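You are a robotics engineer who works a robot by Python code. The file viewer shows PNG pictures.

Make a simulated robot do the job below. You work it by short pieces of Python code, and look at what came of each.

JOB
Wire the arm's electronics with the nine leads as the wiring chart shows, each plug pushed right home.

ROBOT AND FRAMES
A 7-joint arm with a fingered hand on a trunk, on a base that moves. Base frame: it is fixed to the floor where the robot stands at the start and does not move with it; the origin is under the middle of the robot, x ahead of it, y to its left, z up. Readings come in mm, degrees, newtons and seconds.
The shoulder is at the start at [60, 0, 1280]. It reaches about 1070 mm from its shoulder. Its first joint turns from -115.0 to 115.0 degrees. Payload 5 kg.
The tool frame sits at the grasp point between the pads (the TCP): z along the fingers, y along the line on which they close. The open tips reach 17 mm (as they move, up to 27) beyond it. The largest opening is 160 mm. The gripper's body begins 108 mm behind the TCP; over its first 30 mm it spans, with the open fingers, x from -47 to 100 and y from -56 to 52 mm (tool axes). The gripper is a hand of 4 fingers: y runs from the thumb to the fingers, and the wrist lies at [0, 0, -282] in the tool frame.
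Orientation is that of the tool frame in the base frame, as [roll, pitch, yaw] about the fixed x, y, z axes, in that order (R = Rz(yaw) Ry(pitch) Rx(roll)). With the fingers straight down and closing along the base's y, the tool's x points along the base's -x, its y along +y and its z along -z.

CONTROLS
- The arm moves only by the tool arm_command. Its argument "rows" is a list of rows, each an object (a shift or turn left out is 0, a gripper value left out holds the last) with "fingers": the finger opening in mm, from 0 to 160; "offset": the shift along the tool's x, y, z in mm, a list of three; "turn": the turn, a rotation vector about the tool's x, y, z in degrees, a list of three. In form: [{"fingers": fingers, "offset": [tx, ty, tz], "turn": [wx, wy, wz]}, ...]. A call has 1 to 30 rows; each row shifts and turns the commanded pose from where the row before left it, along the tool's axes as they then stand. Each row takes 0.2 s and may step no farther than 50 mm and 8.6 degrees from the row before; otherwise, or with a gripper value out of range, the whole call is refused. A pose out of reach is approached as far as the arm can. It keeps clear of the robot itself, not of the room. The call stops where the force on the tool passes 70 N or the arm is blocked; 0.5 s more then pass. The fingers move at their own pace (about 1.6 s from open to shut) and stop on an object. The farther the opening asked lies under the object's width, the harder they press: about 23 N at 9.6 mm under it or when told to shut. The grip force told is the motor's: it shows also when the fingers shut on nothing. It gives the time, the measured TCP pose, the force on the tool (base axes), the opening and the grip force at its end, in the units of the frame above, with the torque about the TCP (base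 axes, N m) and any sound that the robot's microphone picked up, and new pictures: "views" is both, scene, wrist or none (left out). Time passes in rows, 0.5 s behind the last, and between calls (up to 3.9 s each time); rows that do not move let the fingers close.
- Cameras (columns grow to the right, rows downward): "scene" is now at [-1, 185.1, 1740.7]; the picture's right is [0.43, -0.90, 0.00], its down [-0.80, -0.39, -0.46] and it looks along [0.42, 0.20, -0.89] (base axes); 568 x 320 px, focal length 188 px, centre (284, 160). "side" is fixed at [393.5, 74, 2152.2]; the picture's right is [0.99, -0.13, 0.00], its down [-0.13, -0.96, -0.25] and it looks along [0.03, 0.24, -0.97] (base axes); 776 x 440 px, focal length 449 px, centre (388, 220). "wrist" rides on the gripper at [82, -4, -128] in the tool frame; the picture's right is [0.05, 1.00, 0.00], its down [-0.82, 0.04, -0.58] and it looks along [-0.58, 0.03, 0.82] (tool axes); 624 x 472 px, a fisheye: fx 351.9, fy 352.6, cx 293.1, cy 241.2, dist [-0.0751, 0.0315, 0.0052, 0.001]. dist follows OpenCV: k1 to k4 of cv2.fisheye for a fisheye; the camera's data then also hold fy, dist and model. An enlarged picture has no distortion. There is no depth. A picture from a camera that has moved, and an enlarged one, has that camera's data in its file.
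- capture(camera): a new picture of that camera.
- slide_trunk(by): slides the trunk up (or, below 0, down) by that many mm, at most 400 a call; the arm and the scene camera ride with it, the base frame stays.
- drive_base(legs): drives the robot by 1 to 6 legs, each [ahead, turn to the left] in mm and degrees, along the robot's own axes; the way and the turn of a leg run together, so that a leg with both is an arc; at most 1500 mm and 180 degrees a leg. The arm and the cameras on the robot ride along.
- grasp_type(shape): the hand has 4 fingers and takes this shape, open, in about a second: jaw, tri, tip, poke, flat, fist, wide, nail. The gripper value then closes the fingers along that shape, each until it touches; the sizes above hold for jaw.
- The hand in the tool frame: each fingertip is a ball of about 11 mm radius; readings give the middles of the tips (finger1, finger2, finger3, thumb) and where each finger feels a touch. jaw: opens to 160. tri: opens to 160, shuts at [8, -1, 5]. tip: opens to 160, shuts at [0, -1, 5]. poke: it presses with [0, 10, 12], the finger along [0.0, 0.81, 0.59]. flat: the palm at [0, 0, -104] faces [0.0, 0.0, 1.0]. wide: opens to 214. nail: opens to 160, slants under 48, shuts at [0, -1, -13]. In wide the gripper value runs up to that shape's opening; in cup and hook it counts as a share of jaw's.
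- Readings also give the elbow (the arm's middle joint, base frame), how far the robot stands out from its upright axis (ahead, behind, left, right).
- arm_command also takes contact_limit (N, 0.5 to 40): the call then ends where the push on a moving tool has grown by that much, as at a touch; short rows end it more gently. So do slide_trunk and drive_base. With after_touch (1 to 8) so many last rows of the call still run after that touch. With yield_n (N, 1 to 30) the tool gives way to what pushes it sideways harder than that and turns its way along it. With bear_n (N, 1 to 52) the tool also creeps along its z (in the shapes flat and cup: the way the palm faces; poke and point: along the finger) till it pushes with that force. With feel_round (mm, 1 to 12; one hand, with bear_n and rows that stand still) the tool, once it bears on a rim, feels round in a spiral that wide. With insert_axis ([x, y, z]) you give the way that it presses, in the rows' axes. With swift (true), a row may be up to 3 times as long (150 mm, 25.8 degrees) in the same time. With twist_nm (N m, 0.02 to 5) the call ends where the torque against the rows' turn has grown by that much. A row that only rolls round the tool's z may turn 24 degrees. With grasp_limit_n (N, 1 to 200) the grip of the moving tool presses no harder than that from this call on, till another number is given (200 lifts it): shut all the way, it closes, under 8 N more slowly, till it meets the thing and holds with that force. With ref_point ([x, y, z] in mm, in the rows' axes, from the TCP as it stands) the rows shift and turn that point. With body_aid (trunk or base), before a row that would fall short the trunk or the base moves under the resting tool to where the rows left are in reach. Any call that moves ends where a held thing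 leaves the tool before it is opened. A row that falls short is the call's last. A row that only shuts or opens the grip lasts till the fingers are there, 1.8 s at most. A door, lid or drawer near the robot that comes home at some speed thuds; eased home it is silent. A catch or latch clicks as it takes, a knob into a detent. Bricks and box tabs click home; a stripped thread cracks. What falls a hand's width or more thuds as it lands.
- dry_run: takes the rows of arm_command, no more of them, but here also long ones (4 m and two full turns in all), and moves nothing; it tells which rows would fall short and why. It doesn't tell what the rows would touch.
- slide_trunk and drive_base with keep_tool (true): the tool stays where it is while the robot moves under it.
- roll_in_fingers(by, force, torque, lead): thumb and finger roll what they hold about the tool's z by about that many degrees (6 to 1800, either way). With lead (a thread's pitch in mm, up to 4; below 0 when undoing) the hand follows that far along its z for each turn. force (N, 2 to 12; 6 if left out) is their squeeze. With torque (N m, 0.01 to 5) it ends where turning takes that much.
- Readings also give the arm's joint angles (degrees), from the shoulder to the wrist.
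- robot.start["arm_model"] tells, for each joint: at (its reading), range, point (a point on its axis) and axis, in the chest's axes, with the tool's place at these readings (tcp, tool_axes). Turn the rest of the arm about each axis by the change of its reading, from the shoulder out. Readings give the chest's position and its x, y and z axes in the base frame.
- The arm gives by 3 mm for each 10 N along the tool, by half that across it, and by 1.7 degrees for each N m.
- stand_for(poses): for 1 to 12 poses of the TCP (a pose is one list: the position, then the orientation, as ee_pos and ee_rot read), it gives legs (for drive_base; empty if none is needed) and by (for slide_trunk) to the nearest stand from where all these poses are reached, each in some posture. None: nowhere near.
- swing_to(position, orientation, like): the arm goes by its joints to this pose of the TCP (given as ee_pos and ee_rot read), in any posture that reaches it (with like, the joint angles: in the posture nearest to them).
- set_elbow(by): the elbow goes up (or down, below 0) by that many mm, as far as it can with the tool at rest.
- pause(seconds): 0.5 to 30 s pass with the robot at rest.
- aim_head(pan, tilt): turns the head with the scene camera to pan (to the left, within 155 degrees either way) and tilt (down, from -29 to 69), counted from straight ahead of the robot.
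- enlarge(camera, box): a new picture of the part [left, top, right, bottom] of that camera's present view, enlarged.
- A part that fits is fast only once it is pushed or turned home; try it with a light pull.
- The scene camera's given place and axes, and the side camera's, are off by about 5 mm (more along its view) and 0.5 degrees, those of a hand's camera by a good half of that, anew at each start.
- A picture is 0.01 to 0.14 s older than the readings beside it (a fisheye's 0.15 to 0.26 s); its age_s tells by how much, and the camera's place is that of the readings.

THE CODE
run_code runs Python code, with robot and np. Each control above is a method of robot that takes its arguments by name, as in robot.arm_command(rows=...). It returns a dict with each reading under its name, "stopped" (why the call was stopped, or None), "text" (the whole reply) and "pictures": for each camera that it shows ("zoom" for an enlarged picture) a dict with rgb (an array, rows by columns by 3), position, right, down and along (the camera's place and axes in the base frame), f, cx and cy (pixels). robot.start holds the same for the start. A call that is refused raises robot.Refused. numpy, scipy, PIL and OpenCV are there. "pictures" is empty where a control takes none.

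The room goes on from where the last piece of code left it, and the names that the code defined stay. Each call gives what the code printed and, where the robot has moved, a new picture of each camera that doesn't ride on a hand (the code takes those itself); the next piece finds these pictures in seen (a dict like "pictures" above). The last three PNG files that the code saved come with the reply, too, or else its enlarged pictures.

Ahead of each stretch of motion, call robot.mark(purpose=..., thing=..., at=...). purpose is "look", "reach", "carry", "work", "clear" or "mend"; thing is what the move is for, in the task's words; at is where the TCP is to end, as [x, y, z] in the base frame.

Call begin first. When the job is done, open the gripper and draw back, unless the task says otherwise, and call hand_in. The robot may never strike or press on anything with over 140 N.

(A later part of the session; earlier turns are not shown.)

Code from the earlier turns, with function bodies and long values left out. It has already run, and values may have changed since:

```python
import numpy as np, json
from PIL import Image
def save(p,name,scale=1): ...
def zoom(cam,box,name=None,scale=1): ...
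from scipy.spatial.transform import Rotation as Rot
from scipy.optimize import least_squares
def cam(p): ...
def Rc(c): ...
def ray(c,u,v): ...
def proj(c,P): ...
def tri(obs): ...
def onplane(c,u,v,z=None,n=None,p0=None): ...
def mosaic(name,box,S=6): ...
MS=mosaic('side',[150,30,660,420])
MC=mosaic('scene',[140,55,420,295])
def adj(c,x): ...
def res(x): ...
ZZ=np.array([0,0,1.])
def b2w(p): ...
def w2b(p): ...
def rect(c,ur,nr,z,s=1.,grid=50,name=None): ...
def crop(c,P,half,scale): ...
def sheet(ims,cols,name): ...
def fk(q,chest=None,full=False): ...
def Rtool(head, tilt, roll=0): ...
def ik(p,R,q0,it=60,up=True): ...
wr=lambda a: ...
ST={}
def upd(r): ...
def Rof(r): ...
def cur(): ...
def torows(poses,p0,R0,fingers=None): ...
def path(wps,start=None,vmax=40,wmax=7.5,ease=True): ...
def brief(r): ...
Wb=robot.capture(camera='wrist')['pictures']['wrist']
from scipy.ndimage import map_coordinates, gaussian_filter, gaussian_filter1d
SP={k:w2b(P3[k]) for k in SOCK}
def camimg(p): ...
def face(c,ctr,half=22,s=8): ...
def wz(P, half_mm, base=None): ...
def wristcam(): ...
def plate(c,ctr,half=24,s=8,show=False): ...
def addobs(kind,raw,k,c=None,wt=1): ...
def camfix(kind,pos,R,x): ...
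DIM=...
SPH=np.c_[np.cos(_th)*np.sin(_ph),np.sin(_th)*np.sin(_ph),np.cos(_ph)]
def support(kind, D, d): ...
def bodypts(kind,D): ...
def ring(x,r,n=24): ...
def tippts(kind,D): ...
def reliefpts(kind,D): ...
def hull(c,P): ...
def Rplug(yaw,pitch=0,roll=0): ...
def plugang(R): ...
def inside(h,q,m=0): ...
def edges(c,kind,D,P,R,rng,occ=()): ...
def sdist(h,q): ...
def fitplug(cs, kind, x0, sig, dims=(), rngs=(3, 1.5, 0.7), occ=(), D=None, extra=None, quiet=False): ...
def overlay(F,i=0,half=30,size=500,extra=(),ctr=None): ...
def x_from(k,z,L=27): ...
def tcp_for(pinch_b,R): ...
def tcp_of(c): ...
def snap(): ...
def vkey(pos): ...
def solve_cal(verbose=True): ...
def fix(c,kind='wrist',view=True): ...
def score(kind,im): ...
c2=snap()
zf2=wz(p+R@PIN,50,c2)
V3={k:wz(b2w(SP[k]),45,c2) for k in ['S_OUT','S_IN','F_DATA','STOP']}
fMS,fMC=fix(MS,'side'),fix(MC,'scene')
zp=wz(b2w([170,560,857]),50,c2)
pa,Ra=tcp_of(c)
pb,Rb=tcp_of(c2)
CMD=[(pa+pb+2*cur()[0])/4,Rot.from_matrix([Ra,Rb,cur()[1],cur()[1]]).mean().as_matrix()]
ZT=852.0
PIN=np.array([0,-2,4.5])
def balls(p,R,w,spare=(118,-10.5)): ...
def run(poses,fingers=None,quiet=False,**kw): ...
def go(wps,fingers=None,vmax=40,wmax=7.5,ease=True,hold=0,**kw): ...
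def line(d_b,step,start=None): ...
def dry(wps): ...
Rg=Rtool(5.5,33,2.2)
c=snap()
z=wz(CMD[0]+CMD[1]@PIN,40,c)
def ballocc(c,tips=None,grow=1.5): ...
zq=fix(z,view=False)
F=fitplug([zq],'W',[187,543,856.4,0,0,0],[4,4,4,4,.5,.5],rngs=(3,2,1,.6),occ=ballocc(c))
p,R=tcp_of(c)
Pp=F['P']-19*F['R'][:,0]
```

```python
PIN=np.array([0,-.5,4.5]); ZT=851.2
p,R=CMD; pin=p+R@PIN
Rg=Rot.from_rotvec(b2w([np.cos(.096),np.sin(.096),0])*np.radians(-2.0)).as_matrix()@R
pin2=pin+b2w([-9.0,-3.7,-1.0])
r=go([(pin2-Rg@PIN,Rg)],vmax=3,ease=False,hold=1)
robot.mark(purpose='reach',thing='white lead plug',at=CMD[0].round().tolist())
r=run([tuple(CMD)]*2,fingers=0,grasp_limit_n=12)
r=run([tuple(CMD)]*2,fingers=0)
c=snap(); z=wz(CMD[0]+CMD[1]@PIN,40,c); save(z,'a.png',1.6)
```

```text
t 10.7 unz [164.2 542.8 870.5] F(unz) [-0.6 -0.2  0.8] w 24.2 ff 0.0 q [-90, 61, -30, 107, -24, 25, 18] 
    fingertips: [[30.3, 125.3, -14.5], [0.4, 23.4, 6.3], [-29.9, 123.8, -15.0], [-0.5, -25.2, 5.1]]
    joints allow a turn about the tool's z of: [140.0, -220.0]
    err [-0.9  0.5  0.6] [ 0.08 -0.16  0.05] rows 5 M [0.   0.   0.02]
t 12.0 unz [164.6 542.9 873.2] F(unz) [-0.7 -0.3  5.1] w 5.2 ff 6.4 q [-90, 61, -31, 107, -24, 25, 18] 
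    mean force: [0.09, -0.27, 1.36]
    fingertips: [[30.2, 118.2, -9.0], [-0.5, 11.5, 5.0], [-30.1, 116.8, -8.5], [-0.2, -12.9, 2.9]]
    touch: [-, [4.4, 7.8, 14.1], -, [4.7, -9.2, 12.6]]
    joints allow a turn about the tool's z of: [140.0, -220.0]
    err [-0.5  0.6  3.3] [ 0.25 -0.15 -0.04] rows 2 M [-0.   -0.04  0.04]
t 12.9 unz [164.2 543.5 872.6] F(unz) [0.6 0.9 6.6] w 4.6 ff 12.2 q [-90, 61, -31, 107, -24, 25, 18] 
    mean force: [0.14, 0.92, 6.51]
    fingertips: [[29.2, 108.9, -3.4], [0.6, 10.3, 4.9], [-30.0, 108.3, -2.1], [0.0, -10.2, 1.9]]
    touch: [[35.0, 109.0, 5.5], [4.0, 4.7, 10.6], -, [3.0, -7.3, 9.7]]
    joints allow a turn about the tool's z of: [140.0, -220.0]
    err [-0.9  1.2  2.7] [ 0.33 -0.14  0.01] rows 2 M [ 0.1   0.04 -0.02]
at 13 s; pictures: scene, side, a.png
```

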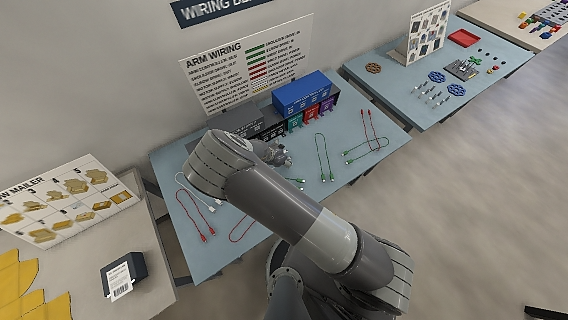

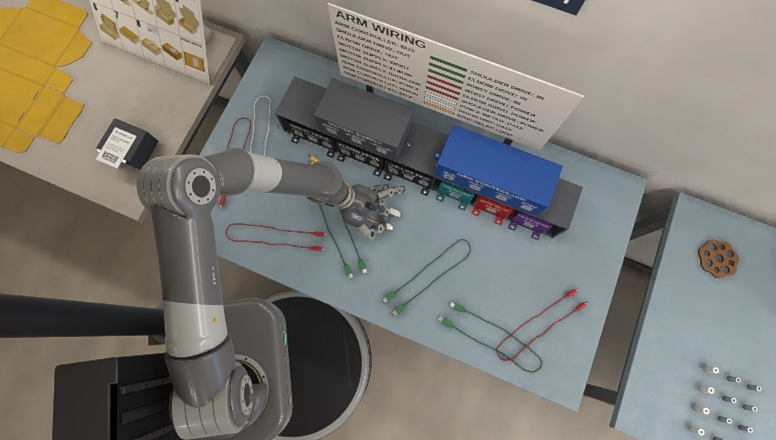

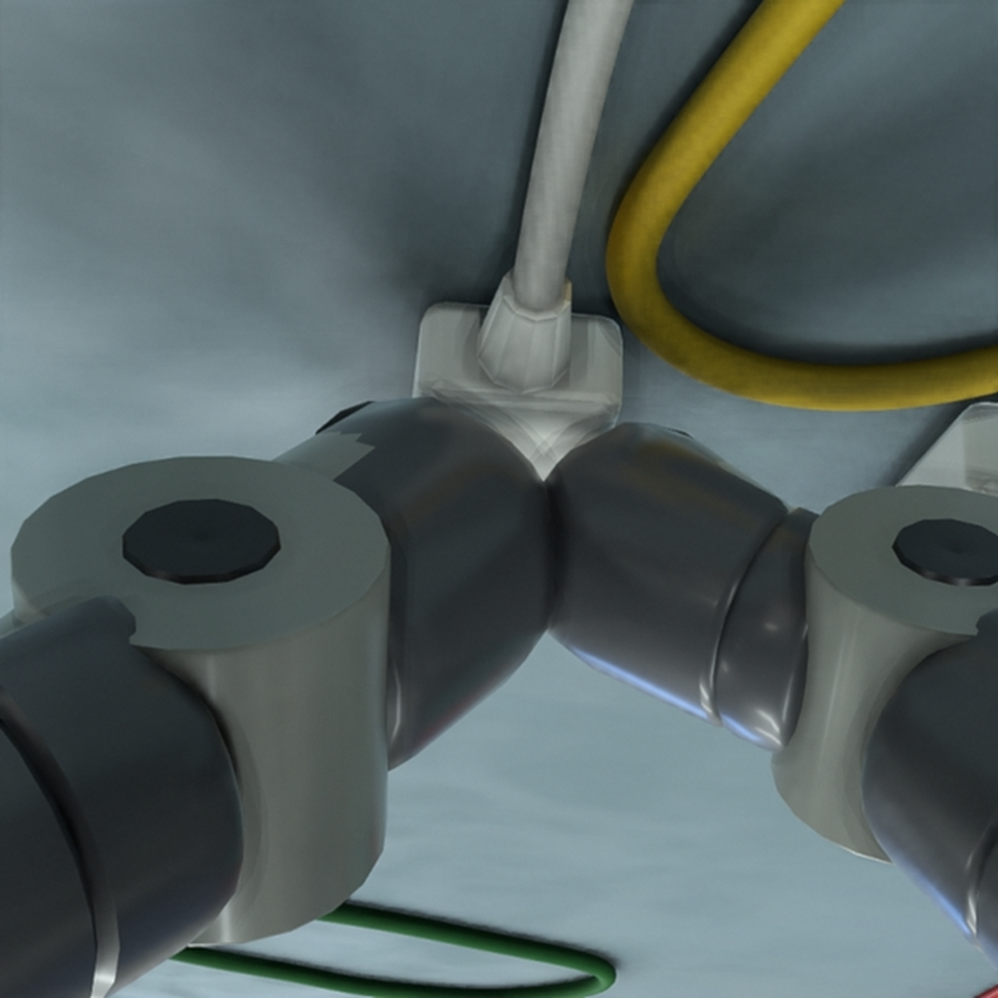

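```python
def toolpt(c,u,v,x):
    p,R=tcp_of(c); q=onplane(fix(c,view=False),u,v,n=R[:,0],p0=p+R[:,0]*x); return (R.T@(q-p)).round(1)
cb=camimg(Wb)
print('nail thumb DIP',toolpt(cb,150,220,14),'PIP',toolpt(cb,60,280,16),'finger DIP',toolpt(cb,427.5,232.5,12),'PIP',toolpt(cb,508,296,13))
print('nail vis thumb',toolpt(cb,232,207,7.8),'finger',toolpt(cb,344,217,6.6))
print('tip28 thumb DIP',toolpt(zf2,98/2,627/2,14),'finger DIP',toolpt(zf2,1225/2,657/2,12),'nail',toolpt(zf2,246/2,487/2,7.8),toolpt(zf2,962/2,535/2,6.6))
print('tip0 thumb DIP',toolpt(z,201/1.6,540/1.6,14),'finger DIP',toolpt(z,958/1.6,552/1.6,12),'nail',toolpt(z,368/1.6,402/1.6,7.8),toolpt(z,683/1.6,430/1.6,6.6))
Image.fromarray(cb['rgb']).crop((100,170,480,310)).resize((1520,560),Image.LANCZOS).save('a.png')
zoom('side',[355,190,405,245],'b.png',1.3)
zq=zoom('scene',[255,125,315,175],'c.png',2)
```

```text
nail thumb DIP [ 14.  -52.9 -25. ] PIP [ 16.  -71.5 -62.8] finger DIP [ 12.   50.1 -22.4] PIP [ 13.   69.  -58.8]
nail vis thumb [  7.8 -25.5  -3.6] finger [ 6.6 20.1 -5.7]
tip28 thumb DIP [ 14.  -39.6 -20.3] finger DIP [ 12.   42.4 -14.3] nail [  7.8 -36.3  14.7] [ 6.6 27.5 14. ]
tip0 thumb DIP [ 14.  -22.3 -20.1] finger DIP [ 12.   30.9 -13.9] nail [  7.8 -13.4  13.7] [ 6.6 13.6 13.5]
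at 13 s; pictures: a.png, b.png, c.png
```

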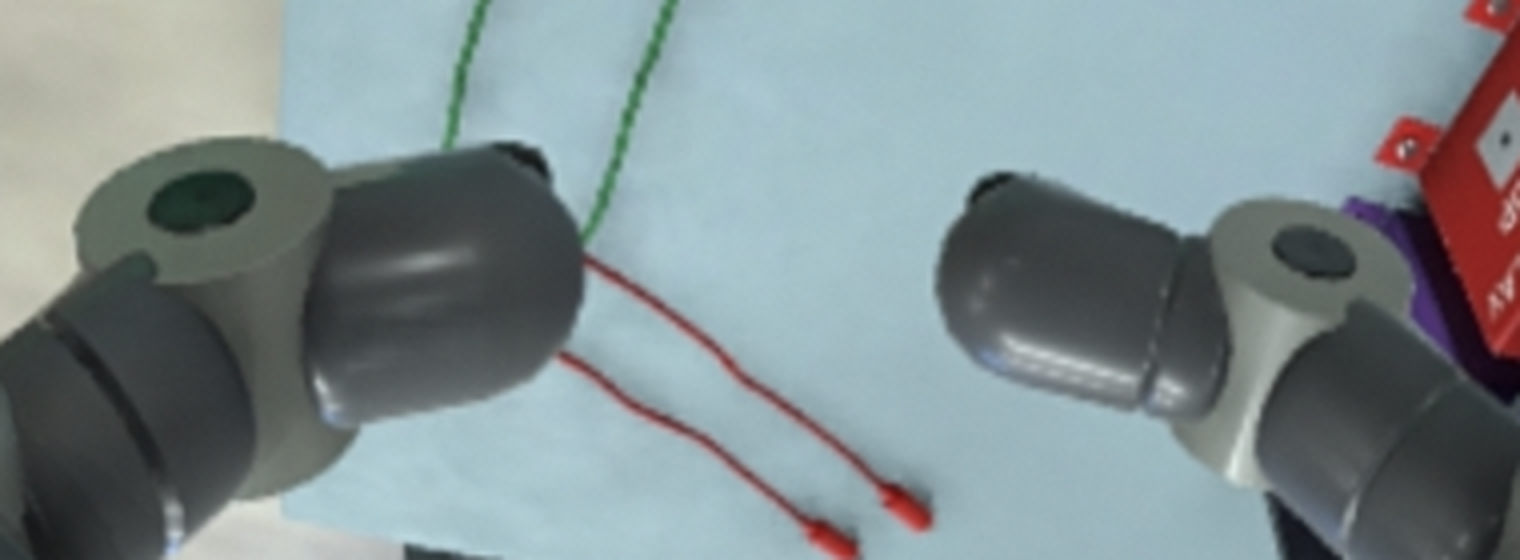

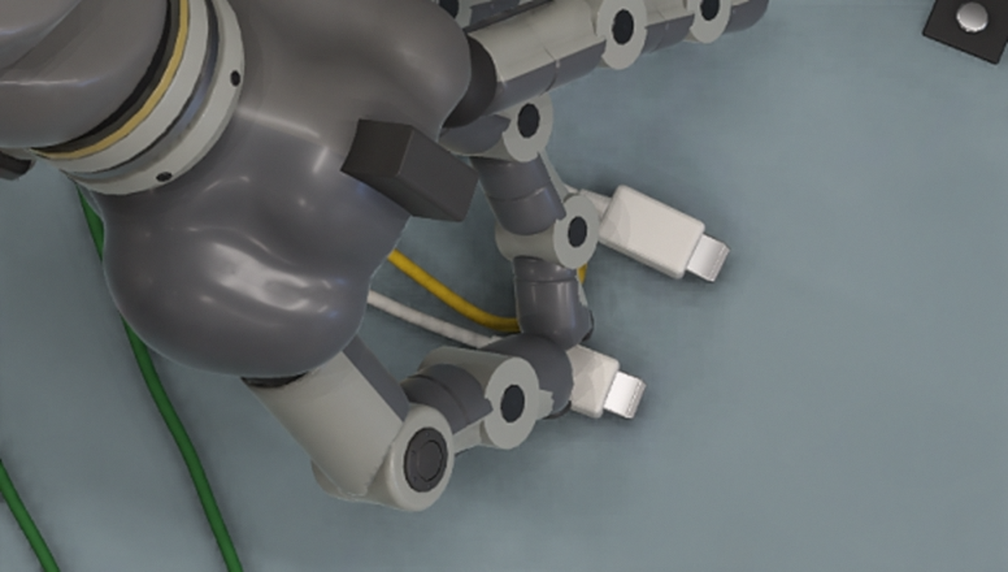

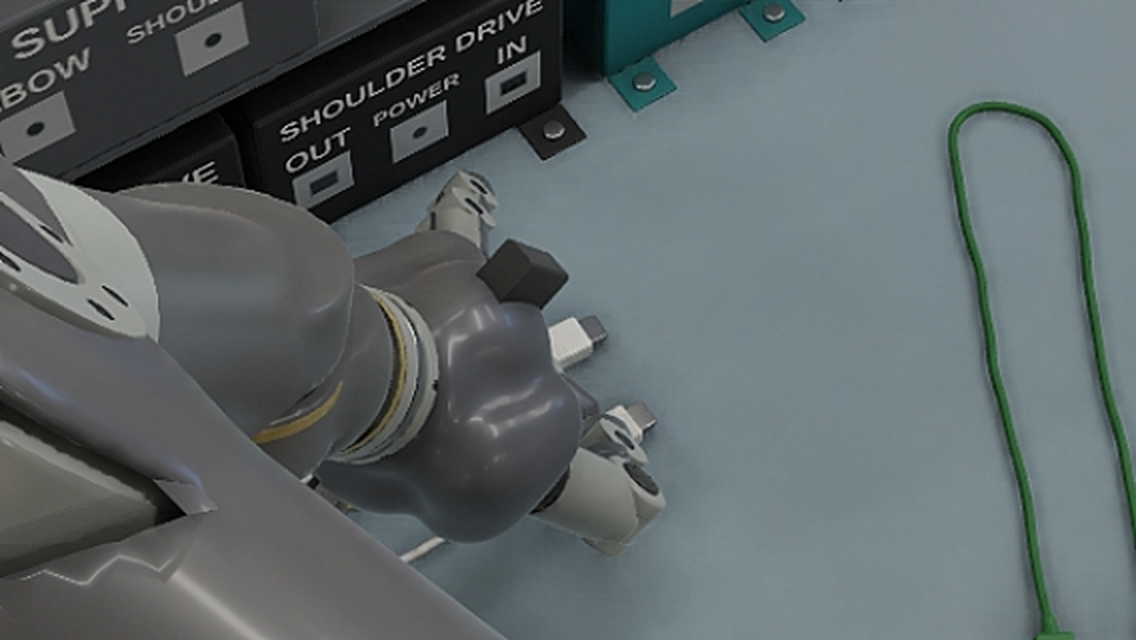

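```python
robot.mark(purpose='mend',thing='white lead plug',at=b2w([167,543,856]).round().tolist())
NAIL=np.array([0,-1.5,-.7])
def tcpn(pb,R): return b2w(pb)-R@NAIL
Rg=Rtool(0,25,3)
r=go([(tcpn([176,541,900],Rg),Rg)],fingers=30,vmax=15,grasp_limit_n=200)
r=upd(robot.grasp_type(shape='nail'))
r=run([tuple(CMD)]*5+path([(tcpn([177,542.3,864],Rg),Rg)],tuple(CMD),vmax=10)+[(tcpn([177,542.3,864],Rg),Rg)]*2,fingers=29)
c=snap(); z=wz(CMD[0]+CMD[1]@NAIL,40,c); save(z,'a.png',1.6)
F=fitplug([fix(z,view=False)],'W',[187,543,857,0,0,0],[4,4,4,4,.5,.5],rngs=(3,2,1,.6),occ=ballocc(c))
p,R=tcp_of(c); print(w2b(p+R@NAIL))
```

```text
t 14.2 unz [175.2 543.3 898.8] F(unz) [0.1 0.2 0. ] w 29.6 ff 0.1 q [-80, 52, -25, 110, -21, 24, 14] 
    fingertips: [[30.4, 124.6, -14.3], [-1.0, 26.4, 6.5], [-29.3, 125.1, -15.0], [0.1, -26.9, 4.1]]
    joints allow a turn about the tool's z of: [200.0, -220.0]
    err [-1.1  0.8 -0.6] [-0.19 -0.03  0.23] rows 4 M [-0.02 -0.03  0.  ]
t 19.9 unz [177.  543.7 865.1] F(unz) [ 0.7  0.4 -0.8] w 29.9 ff 0.0 q [-79, 57, -25, 107, -20, 21, 15] 
    mean force: [0.0, -0.15, 0.13]
    fingertips: [[29.4, 124.8, -15.3], [0.2, 24.4, -11.6], [-29.3, 125.1, -15.0], [0.5, -28.6, -14.2]]
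    joints allow a turn about the tool's z of: [210.0, -220.0]
    err [-0.3 -0.1  1.7] [-0.19 -0.03  0.23] rows 12 M [-0.02 -0.    0.01]
W fit [185.67 541.07 858.02   2.4    0.02   0.03] sd [0.41 0.09 0.31 0.26 0.42 0.44] n 81 med 0.21
[176.6209003  541.80920931 865.90495008]
at 20 s; pictures: scene, side, a.png
```

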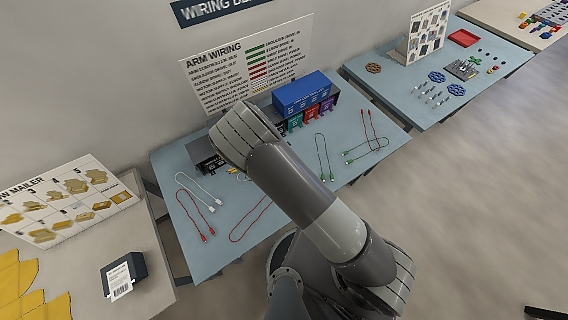

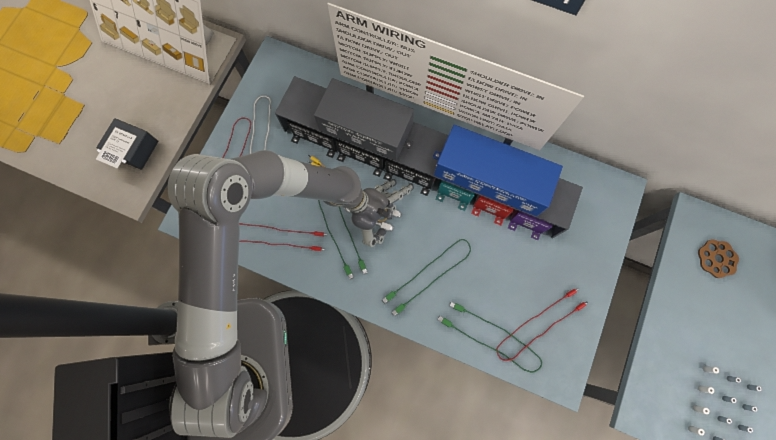

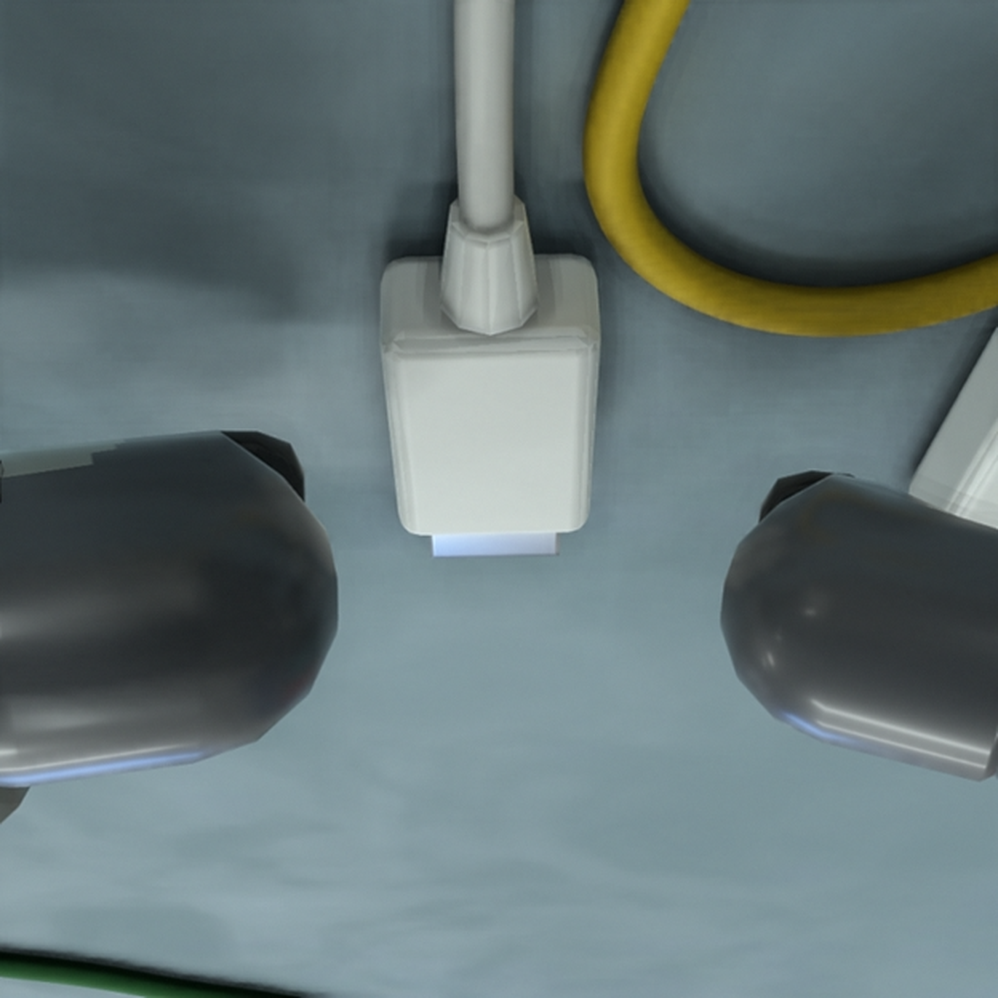

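```python
print(toolpt(z,338/1.6,600/1.6,0),toolpt(z,722/1.6,600/1.6,0),toolpt(z,303/1.6,480/1.6,5),toolpt(z,763/1.6,505/1.6,5))
p,R=tcp_of(c); print(R.T@(F['P']-20*F['R'][:,0]-p))
robot.mark(purpose='reach',thing='white lead plug',at=b2w([166,540,856]).round().tolist())
NAIL=np.array([0,0,-.7])
off=(CMD[0]-p)   # commanded minus seen
Rg=Rtool(2.4,25,3)
r=go([(tcpn([175.5,540.6,857.5],Rg)+off,Rg)],vmax=4,ease=False)
r=run(line([0,0,-6],0.7),contact_limit=2.0)
print(w2b(cur()[0]+cur()[1]@NAIL))
```

```text
[ -0.  -14.5 -14. ] [  0.   15.5 -11.8] [  5.  -18.   -4.7] [ 5.  18.8 -5.4]
[13.20707681 -3.42973771  1.75880851]
t 20.8 unz [173.5 541.5 855. ] F(unz) [ 0.5 -0.4 -0.3] w 29.9 ff 0.1 q [-80, 58, -25, 108, -20, 18, 16] 
    fingertips: [[29.4, 124.8, -15.3], [0.2, 24.4, -11.6], [-29.3, 125.1, -15.0], [0.5, -28.6, -14.2]]
    joints allow a turn about the tool's z of: [220.0, -220.0]
    err [-2.7  0.3  0. ] [0.08 0.36 0.06] rows 3 M [ 0.01 -0.01  0.01]
t 22.3 unz [174.7 540.9 852.5] F(unz) [0.6 0.1 0.6] w 29.5 ff 0.1 q [-80, 58, -24, 108, -20, 18, 16] STOP:stopped in row 5: the force on the tool changed by as much as was asked; the commanded pose now lies on the row's line, as far along as the tool got
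    fingertips: [[29.4, 124.8, -15.3], [0.2, 24.4, -11.6], [-29.3, 125.1, -15.0], [0.4, -27.1, -14.2]]
    joints allow a turn about the tool's z of: [220.0, -220.0]
    stopped in row 5: the force on the tool changed by as much as was asked; the commanded pose now lies on the row's line, as far along as the tool got
    err [-1.4 -0.2  3.5] [ 0.08  0.36 -0.04] rows 9 M [ 0.01 -0.02  0.02]
[174.44688981 540.87136809 853.13534499]
at 22 s; pictures: scene, side
```

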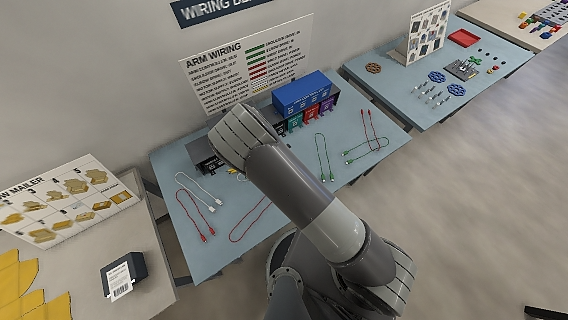

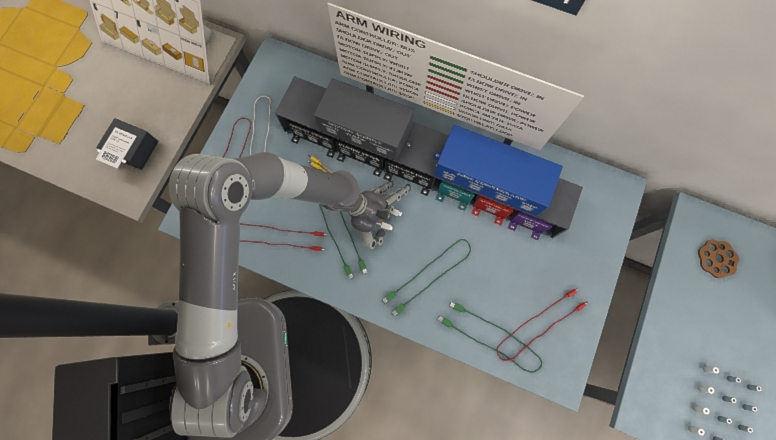

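```python
def look(kind,x0,sig=(4,4,4,4,.5,.5),rngs=(3,2,1,.6),name='a.png',half=40,pt=None,dims=()):
    c=snap(); p,R=tcp_of(c); z=wz(p+R@(NAIL if pt is None else pt),half,c); zq=fix(z,view=False)
    F=fitplug([zq],kind,x0,sig,rngs=rngs,occ=ballocc(c),dims=dims); F['tcp']=(p,R); F['z']=z
    print('tcp cam',w2b(p).round(1),'front in tool',(R.T@(F['P']-p)).round(1),'axis in tool',(R.T@F['R'][:,0]).round(3))
    if name: overlay(F,0,half*.85,900,ctr=p+R@NAIL).save(name)
    return F
F=look('W',[185.7,541,857.5,2.4,0,0])
p,R=F['tcp']; print(w2b(F['P']-20*F['R'][:,0]-(p+R@NAIL)))
```

```text
W fit [186.99 540.88 856.53   2.48   0.06  -0.07] sd [0.45 0.09 0.29 0.29 0.41 0.44] n 81 med 0.24
tcp cam [175.1 540.4 852.7] front in tool [-12.4   0.1   1.4] axis in tool [-0.91  -0.001  0.415]
[-7.84852712 -0.37200047  3.19841956]
at 22 s; pictures: a.png
```

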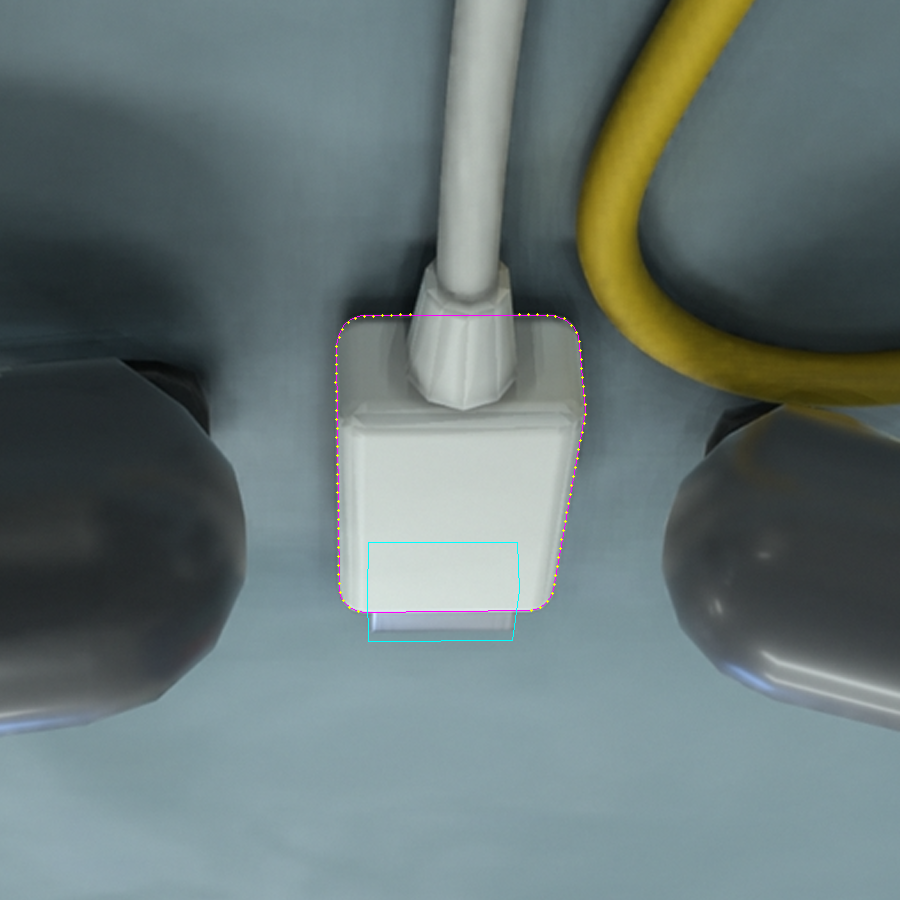

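```python
r=run(line([-7.0,-.4,0],2.5))
dn=(CMD[1].T@-ZZ).round(3).tolist()
try:
    r=run([tuple(CMD)]*3,fingers=[29,0,0],grasp_limit_n=6,bear_n=3,insert_axis=dn)
except robot.Refused as e: print('refused',e)
F=look('W',np.r_[F['x'][:4],0,0],sig=(4,4,4,4,5,5))
```

```text
t 23.2 unz [167.6 540.7 853.4] F(unz) [ 0.4 -0.6 -0.3] w 29.5 ff 0.0 q [-80, 58, -24, 108, -20, 18, 16] 
    fingertips: [[29.4, 124.8, -15.3], [0.2, 24.4, -11.6], [-29.3, 125.1, -15.0], [0.4, -27.1, -14.2]]
    joints allow a turn about the tool's z of: [210.0, -220.0]
    err [-0.1  0.2  0.9] [0. 0. 0.] rows 3 M [-0.02 -0.01  0.  ]
t 25.1 unz [166.8 542.1 854.5] F(unz) [-0.4  1.6  2.8] w 10.4 ff 4.8 q [-81, 58, -25, 109, -20, 18, 17] 
    mean force: [0.21, 0.44, 1.98]
    fingertips: [[29.9, 120.7, -11.9], [0.4, 13.9, -12.0], [-30.2, 114.3, -6.5], [0.0, -19.8, -13.7]]
    touch: [[34.1, 120.2, -4.3], [1.6, 7.1, -8.4], -, [1.8, -10.1, -8.6]]
    joints allow a turn about the tool's z of: [210.0, -220.0]
    err [-0.9  1.6  2. ] [ 0.46 -0.19  0.01] rows 3 M [ 0.38  0.17 -0.04]
W fit [186.96 541.98 856.86   2.64   0.8   -1.32] sd [1.72 1.36 0.96 3.26 1.47 2.48] n 20 med 0.41
tcp cam [168.3 542.6 853.3] front in tool [-18.5  -1.3   4.4] axis in tool [-0.914  0.002  0.406]
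at 25 s; pictures: scene, side, a.png
```

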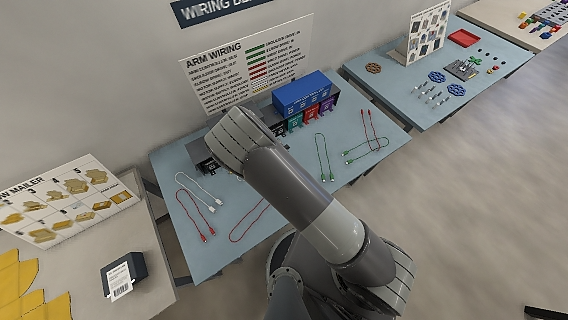

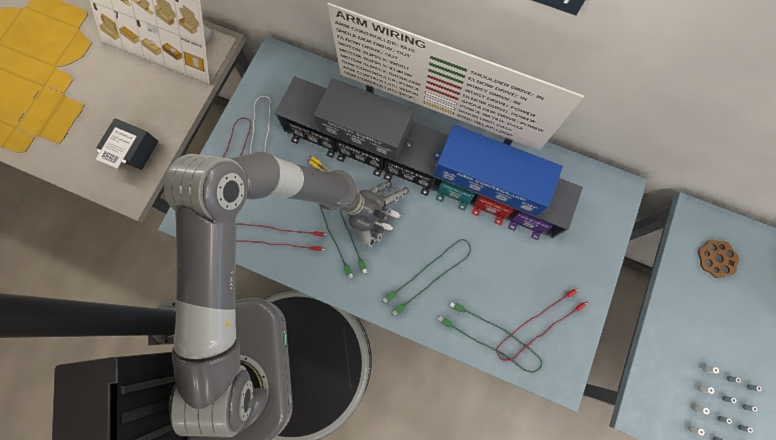

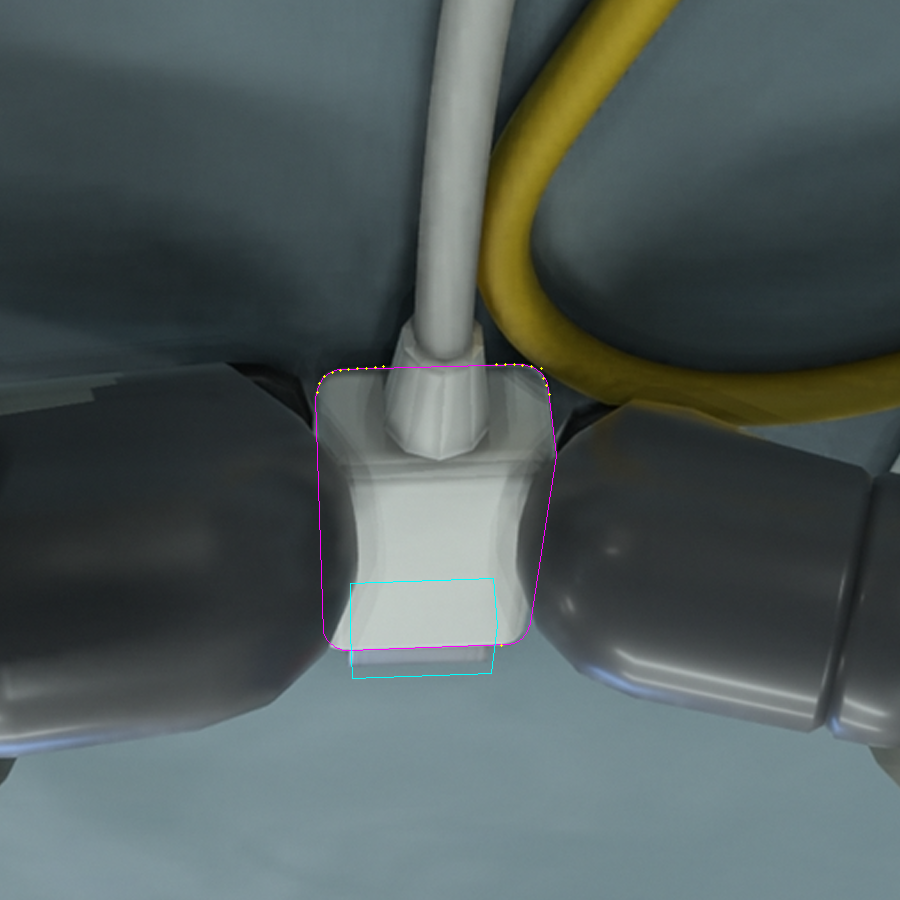

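```python
robot.mark(purpose='carry',thing='white lead plug',at=b2w([554,660,884]).round().tolist())
r=run(line([2,0,8],4)+line([6,0,22],8,(CMD[0]+b2w([2,0,8]),CMD[1])))
r=run([tuple(CMD)]*3,fingers=0,grasp_limit_n=12)
def inhand(F,p=None,R=None):
    p0,R0=F['tcp']; p=cur()[0] if p is None else p; R=cur()[1] if R is None else R
    return np.r_[w2b(p+R@R0.T@(F['P']-p0)),plugang(R@R0.T@F['R'])]
def ballocc(c,tips=None,grow=.6):
    p,R=tcp_of(c); T=np.array(tips if tips is not None else ST['fingertips']); return [p+R@(T[1]+[0,1.2,0])+SPH*(11+grow),p+R@(T[3]+[0,1.2,0])+SPH*(12.5+grow)]
F=look('W',inhand(F),sig=(3,3,3,4,5,5))
```

```text
t 26.8 unz [176.2 541.7 881.5] F(unz) [-0.5  0.1  0.4] w 9.1 ff 2.6 q [-80, 54, -25, 110, -21, 20, 14] 
    fingertips: [[29.8, 106.8, -0.9], [0.4, 13.9, -12.0], [-30.1, 107.3, -1.4], [0.1, -18.6, -14.2]]
    touch: [-, [2.2, 7.6, -1.5], -, [0.4, -9.6, -2.3]]
    joints allow a turn about the tool's z of: [210.0, -220.0]
    err [ 1.4 -0.5 -3. ] [-0.45 -0.01  0.19] rows 6 M [-0.02 -0.    0.  ]
t 27.5 unz [176.2 542.8 881.7] F(unz) [-0.4  0.9  0.1] w 8.5 ff 5.2 q [-80, 54, -25, 110, -21, 20, 14] 
    mean force: [0.21, 0.13, -0.09]
    fingertips: [[29.3, 101.5, 1.9], [0.0, 12.7, -12.3], [-30.2, 101.1, 1.1], [0.1, -18.6, -14.2]]
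    touch: [-, [1.2, 6.3, -1.7], -, [-0.6, -10.7, -2.8]]
    joints allow a turn about the tool's z of: [210.0, -220.0]
    err [ 1.4  0.7 -2.8] [-0.54 -0.11  0.15] rows 3 M [-0.01 -0.02 -0.04]
W fit [195.66 540.1  883.24   2.3    3.35   1.84] sd [1.23 1.11 1.82 2.69 4.14 2.29] n 28 med 0.28
tcp cam [176.7 540.9 882. ] front in tool [-17.7  -1.6   6.8] axis in tool [-0.93  -0.001  0.366]
at 28 s; pictures: scene, side, a.png
```

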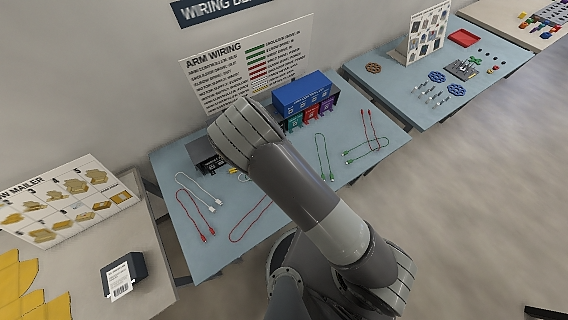

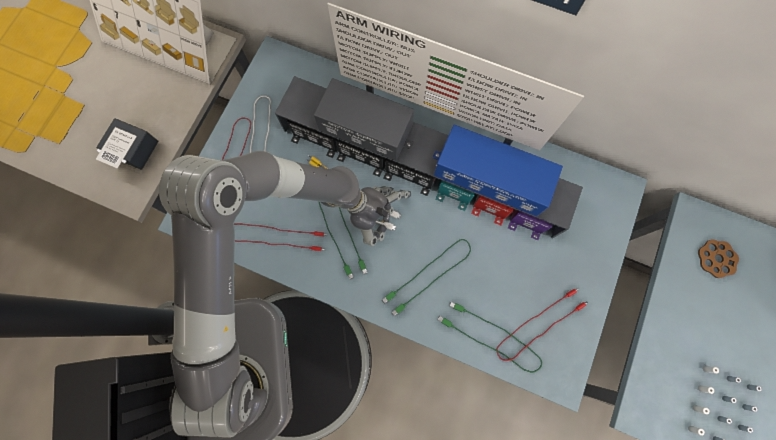

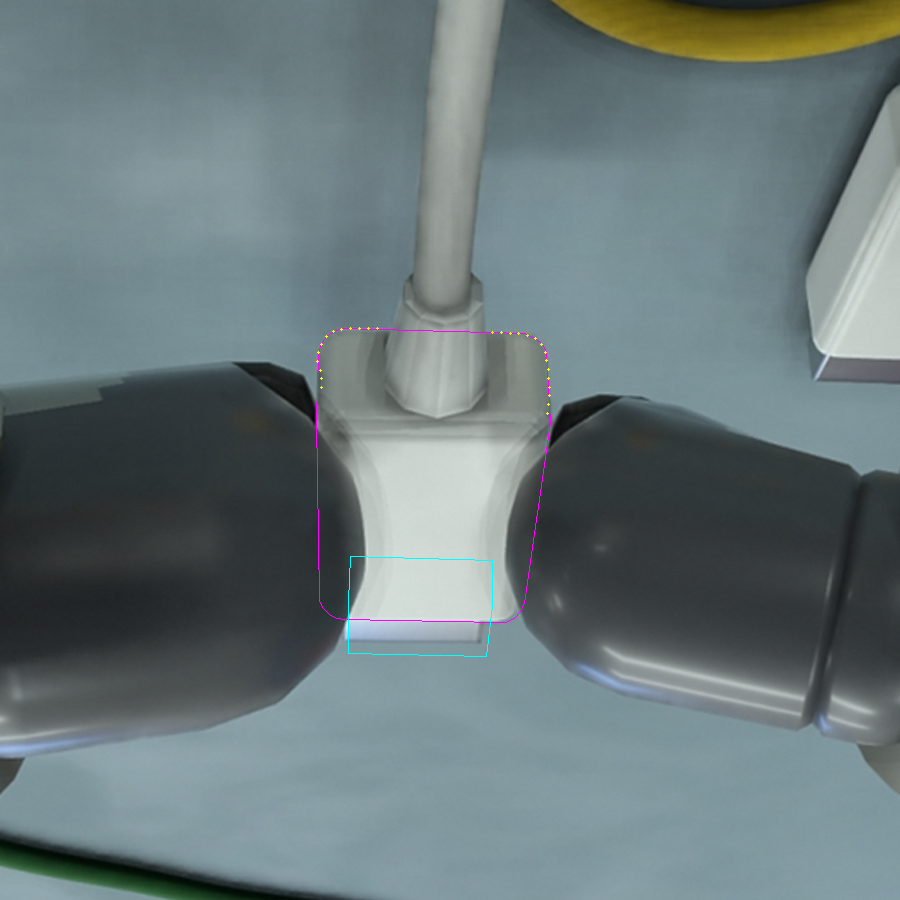

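```python
DIM['W'].update(Lc=7.0,ch=1.0,Wt=11.9); DIM['G'].update(Lc=11,ch=1.0); DIM['R'].update(Lc=7.5,ch=1.2); DIM['Y'].update(Lc=11.8,ch=.9)
def tippts(kind,D):
    S=[(0,0),(D['Lc'],0),(max(D['Lt'],D['Lc']+.3),D['ch'])]
    if kind in'GW': return np.array([[x,y*(D['Wt']/2-s),z*(D['Ht']/2-s)] for x,s in S for y in(-1,1) for z in(-1,1)])
    return np.concatenate([ring(x,D['Wt']/2-s) for x,s in S])
def tipedges(c,kind,D,P,R,rng,occ=()):
    if 'F' not in c: c['F']=gaussian_filter(c['rgb'].astype(np.float32),(.8,.8,0))
    h=hull(c,tippts(kind,D)@R.T+P); k=c['f']/((P-c['position'])@Rc(c)[:,2])
    hh=np.r_[h,h[:1]]; s=np.r_[0,np.cumsum(np.linalg.norm(np.diff(hh,axis=0),axis=1))]; t=np.linspace(0,s[-1],int(s[-1]/k/.4),endpoint=False)
    at=lambda t:np.c_[np.interp(t%s[-1],s,hh[:,0]),np.interp(t%s[-1],s,hh[:,1])]
    q=at(t); tg=at(t+.2*k)-at(t-.2*k); tg/=np.linalg.norm(tg,axis=1)[:,None]; nr=np.c_[tg[:,1],-tg[:,0]]
    if ((q-h.mean(0))*nr).sum()<0: nr=-nr
    ok=~inside(hull(c,bodypts(kind,D)@R.T+P),q,.35*k)
    for o in occ: ok&=~inside(hull(c,o),q,0)
    m=max(min(rng,.8)*k,2.5); o=np.linspace(-m,m,int(m*4)+1); out=[]
    for qi,ni,ti in zip(q[ok],nr[ok],tg[ok]):
        g=0
        for ch in range(3):
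            pr=np.mean([map_coordinates(c['F'][...,ch],[(qi[1]-.5+ti[1]*a)+o*ni[1],(qi[0]-.5+ti[0]*a)+o*ni[0]],order=1) for a in(-.1*k,0,.1*k)],0)
            g=g+(gaussian_filter1d(pr,1.5,order=1)/(o[1]-o[0]))**2
        g=np.sqrt(g); j=g.argmax()
        if j<1 or j>len(o)-2 or g[j]<4: continue
        w=np.clip(g-.5*g[j],0,None); w[np.abs(o-o[j])>3]=0; out.append(qi+ni*(w@o/w.sum()))
    return np.array(out).reshape(-1,2)
def fitplug(cs,kind,x0,sig,dims=(),rngs=(3,1.5,.7),occ=(),D=None,extra=None,quiet=False,tip=True):
    D=dict(D or DIM[kind]); x0=np.r_[x0,[D[d] for d in dims]].astype(float); sig=np.r_[sig,[2]*len(dims)]; x=x0.copy()
    def un(x):
        DD=dict(D); DD.update(zip(dims,x[6:]))
        if kind in'RY': DD['H']=DD['W']
        return b2w(x[:3]),Rplug(*x[3:6]),DD
    for rng in rngs:
        P,R,DD=un(x); E=[edges(c,kind,DD,P,R,rng,occ) for c in cs]
        ET=[tipedges(c,kind,DD,P,R,rng,occ) if tip and rng<=1.01 and k>3 else np.zeros((0,2)) for c,(e,k) in zip(cs,E)]
        def f(x):
            P,R,DD=un(x); bp=bodypts(kind,DD)@R.T+P; tp=tippts(kind,DD)@R.T+P
            r=[sdist(hull(c,bp),e)/max(.7,.08*k) for c,(e,k) in zip(cs,E) if len(e)]+[sdist(hull(c,tp),et)/max(.7,.12*k) for c,et,(e,k) in zip(cs,ET,E) if len(et)]
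            pr=(x-x0)/sig*2
            if extra: pr=np.r_[pr,extra(P,R,DD)*2]
            return np.concatenate(r),pr
        sc=max(1,rng*2)
        def g(x):
            a,b=f(x); return np.r_[np.sign(a)*sc*np.sqrt(np.log1p((a/sc)**2)),b]
        s=least_squares(lambda d:g(x+d-10),np.full(len(x),10.),diff_step=1e-4); x=x+s.x-10
    P,R,DD=un(x); a=f(x)[0]; C=np.linalg.inv(s.jac.T@s.jac)*4; sd=np.sqrt(np.diag(C))
    if not quiet: print(kind,'fit',x.round(2),'sd',sd.round(2),'n',len(a),'med',np.median(np.abs(a)).round(2))
    return dict(x=x[:6],P=P,R=R,D=DD,E=[(np.r_[e,et],k) for (e,k),et in zip(E,ET)],kind=kind,cs=cs)
Fh=F
Ft=fitplug([fix(z,view=False)],'W',[185.67,541.07,858,2.4,0,0],[3,3,3,3,.05,.05],dims=('Lc','Wt','H','r','L'),rngs=(1,.6,.4))
Ft2=fitplug([fix(zp,view=False)],'W',[187.17,543.1,856.4,-.7,0,0],[3,3,3,3,.05,.05],dims=('Lc','Wt','H','r','L'),rngs=(1,.6,.4))
sheet([overlay(Ft,0,18,700),overlay(Ft2,0,18,700)],2,'a.png')
Ri=Rtool(100,25)
dry([(tcpn([380,570,910],Rtool(50,25)),Rtool(50,25)),(tcpn([558,645,884],Ri),Ri),(tcpn([554,680,884],Ri),Ri)])
```

```text
W fit [185.48 541.06 857.85   2.43  -0.    -0.     6.81  11.33  10.48   2.17  27.37] sd [0.51 0.05 0.32 0.15 0.05 0.05 0.44 0.18 0.37 0.2  0.23] n 118 med 0.18
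W fit [186.33 543.25 856.7   -0.42  -0.     0.     7.07  11.3   10.46   1.98  27.12] sd [0.73 0.06 0.58 0.18 0.05 0.05 0.43 0.18 0.59 0.31 0.29] n 125 med 0.25
every row is in reach
at 28 s; pictures: scene, side, a.png
```

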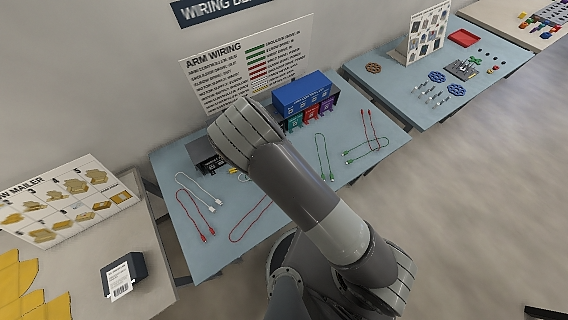

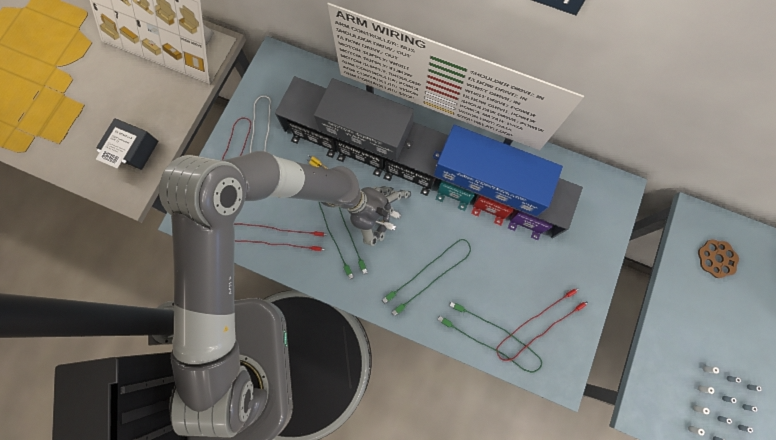

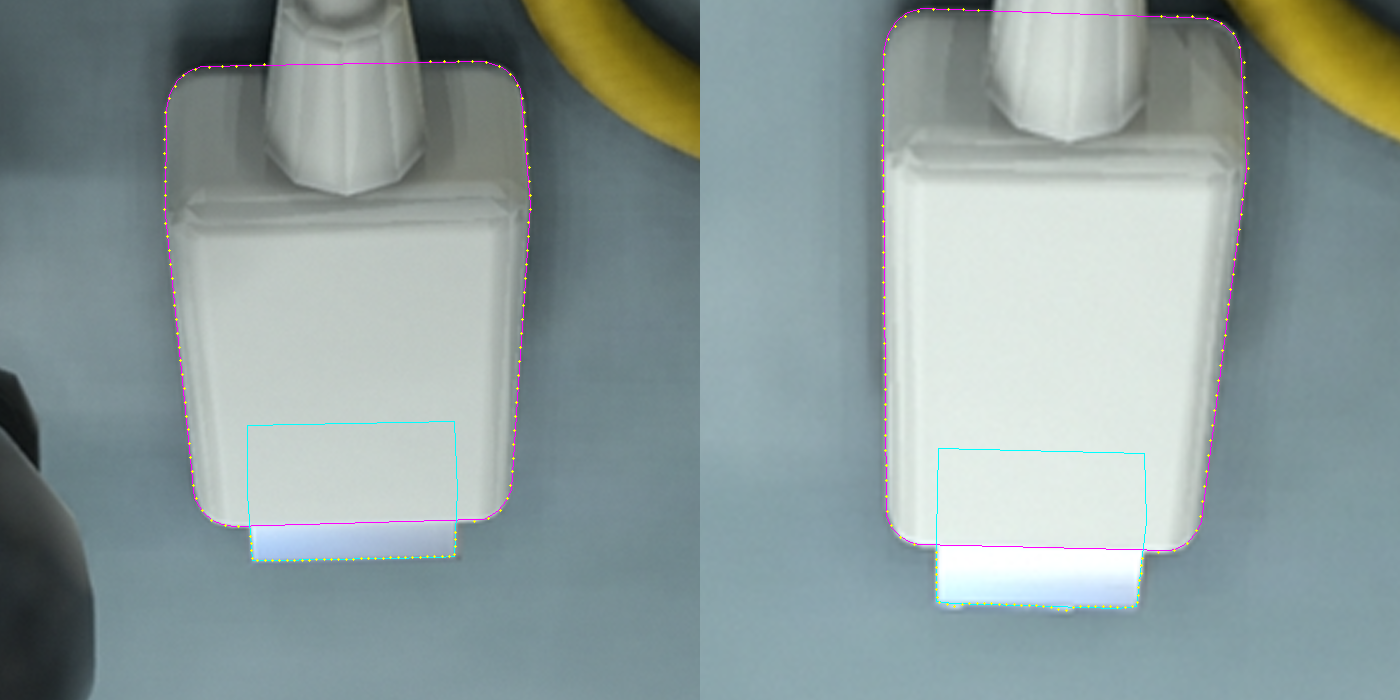

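```python
DIM['W'].update(L=27.3,H=10.5,r=2.1,Lc=6.9,Wt=11.3,Lt=8.3)
Fh=dict(Fh); F=fitplug(Fh['cs'],'W',Fh['x'],(3,3,3,4,5,5),rngs=(1.5,1,.6,.4),occ=ballocc(ST['cam'])); F['tcp']=Fh['tcp']
def grip_of(F): p,R=F['tcp']; return R.T@(F['P']-p),R.T@F['R']
def tcp_for_plug(G,tip_b,yaw,pitch=0,roll=0,Lt=0):
    Rp=Rplug(yaw,pitch,roll); R=Rp@G[1].T; return b2w(tip_b)-Rp[:,0]*Lt-R@G[0],R
G=grip_of(F); print(G)
S=SP['F_DATA']; tgt=tcp_for_plug(G,S+[2.1,-12,0],100,0,0,8.3); print(w2b(tgt[0]),w2b(tgt[1].T))
robot.mark(purpose='carry',thing='white lead plug',at=tgt[0].round().tolist())
r=go([(b2w([290,545,910]),Rtool(25,25,2)),(b2w([500,590,905]),Rtool(75,24,0)),(tgt[0]+b2w([3,-22,3]),tgt[1]),tgt],vmax=35,hold=2)
F['tcp_old']=F['tcp']; F=look('W',inhand(F),sig=(3,3,3,4,5,5),rngs=(2,1,.6,.4))
```

```text
W fit [196.04 539.69 882.46   1.05   2.76   0.93] sd [0.82 0.14 0.47 0.29 0.46 0.69] n 60 med 0.32
(array([-17.73508513,  -2.01401571,   7.61244305]), array([[-0.92684114, -0.00828988, -0.3753622 ],
       [-0.02353767,  0.9990726 ,  0.03605447],
       [ 0.3747152 ,  0.04225192, -0.92617671]]))
[559.33501836 658.07108775 887.0658208 ] [[ 0.16910821 -0.91132082 -0.3753622 ]
 [-0.97980717 -0.19666721  0.03605447]
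 [-0.10667863  0.36168547 -0.92617671]]
t 31.8 unz [562.2 656.9 884.1] F(unz) [-0.  -0.7 -0.5] w 7.6 ff 5.0 q [2, 88, 52, 38, -56, 64, -157] 
    mean force: [0.09, 0.16, -0.12]
    fingertips: [[30.1, 96.8, 2.9], [-0.1, 13.1, -11.2], [-30.7, 96.7, 4.3], [0.1, -18.5, -13.2]]
    touch: [-, [1.9, 5.7, -2.0], -, [-0.1, -11.1, -2.4]]
    joints allow a turn about the tool's z of: [350.0, -10.0]
    err [ 2.9 -1.1 -3. ] [-0.2  -0.25 -0.08] rows 18 M [ 0.05 -0.02 -0.01]
W fit [559.75 676.25 885.2   99.6    0.78  -0.87] sd [0.4  0.67 0.43 0.97 0.42 0.83] n 56 med 0.13
tcp cam [561.2 657.6 885.3] front in tool [-17.2  -2.2   7. ] axis in tool [-0.933 -0.029  0.358]
at 32 s; pictures: scene, side, a.png
```

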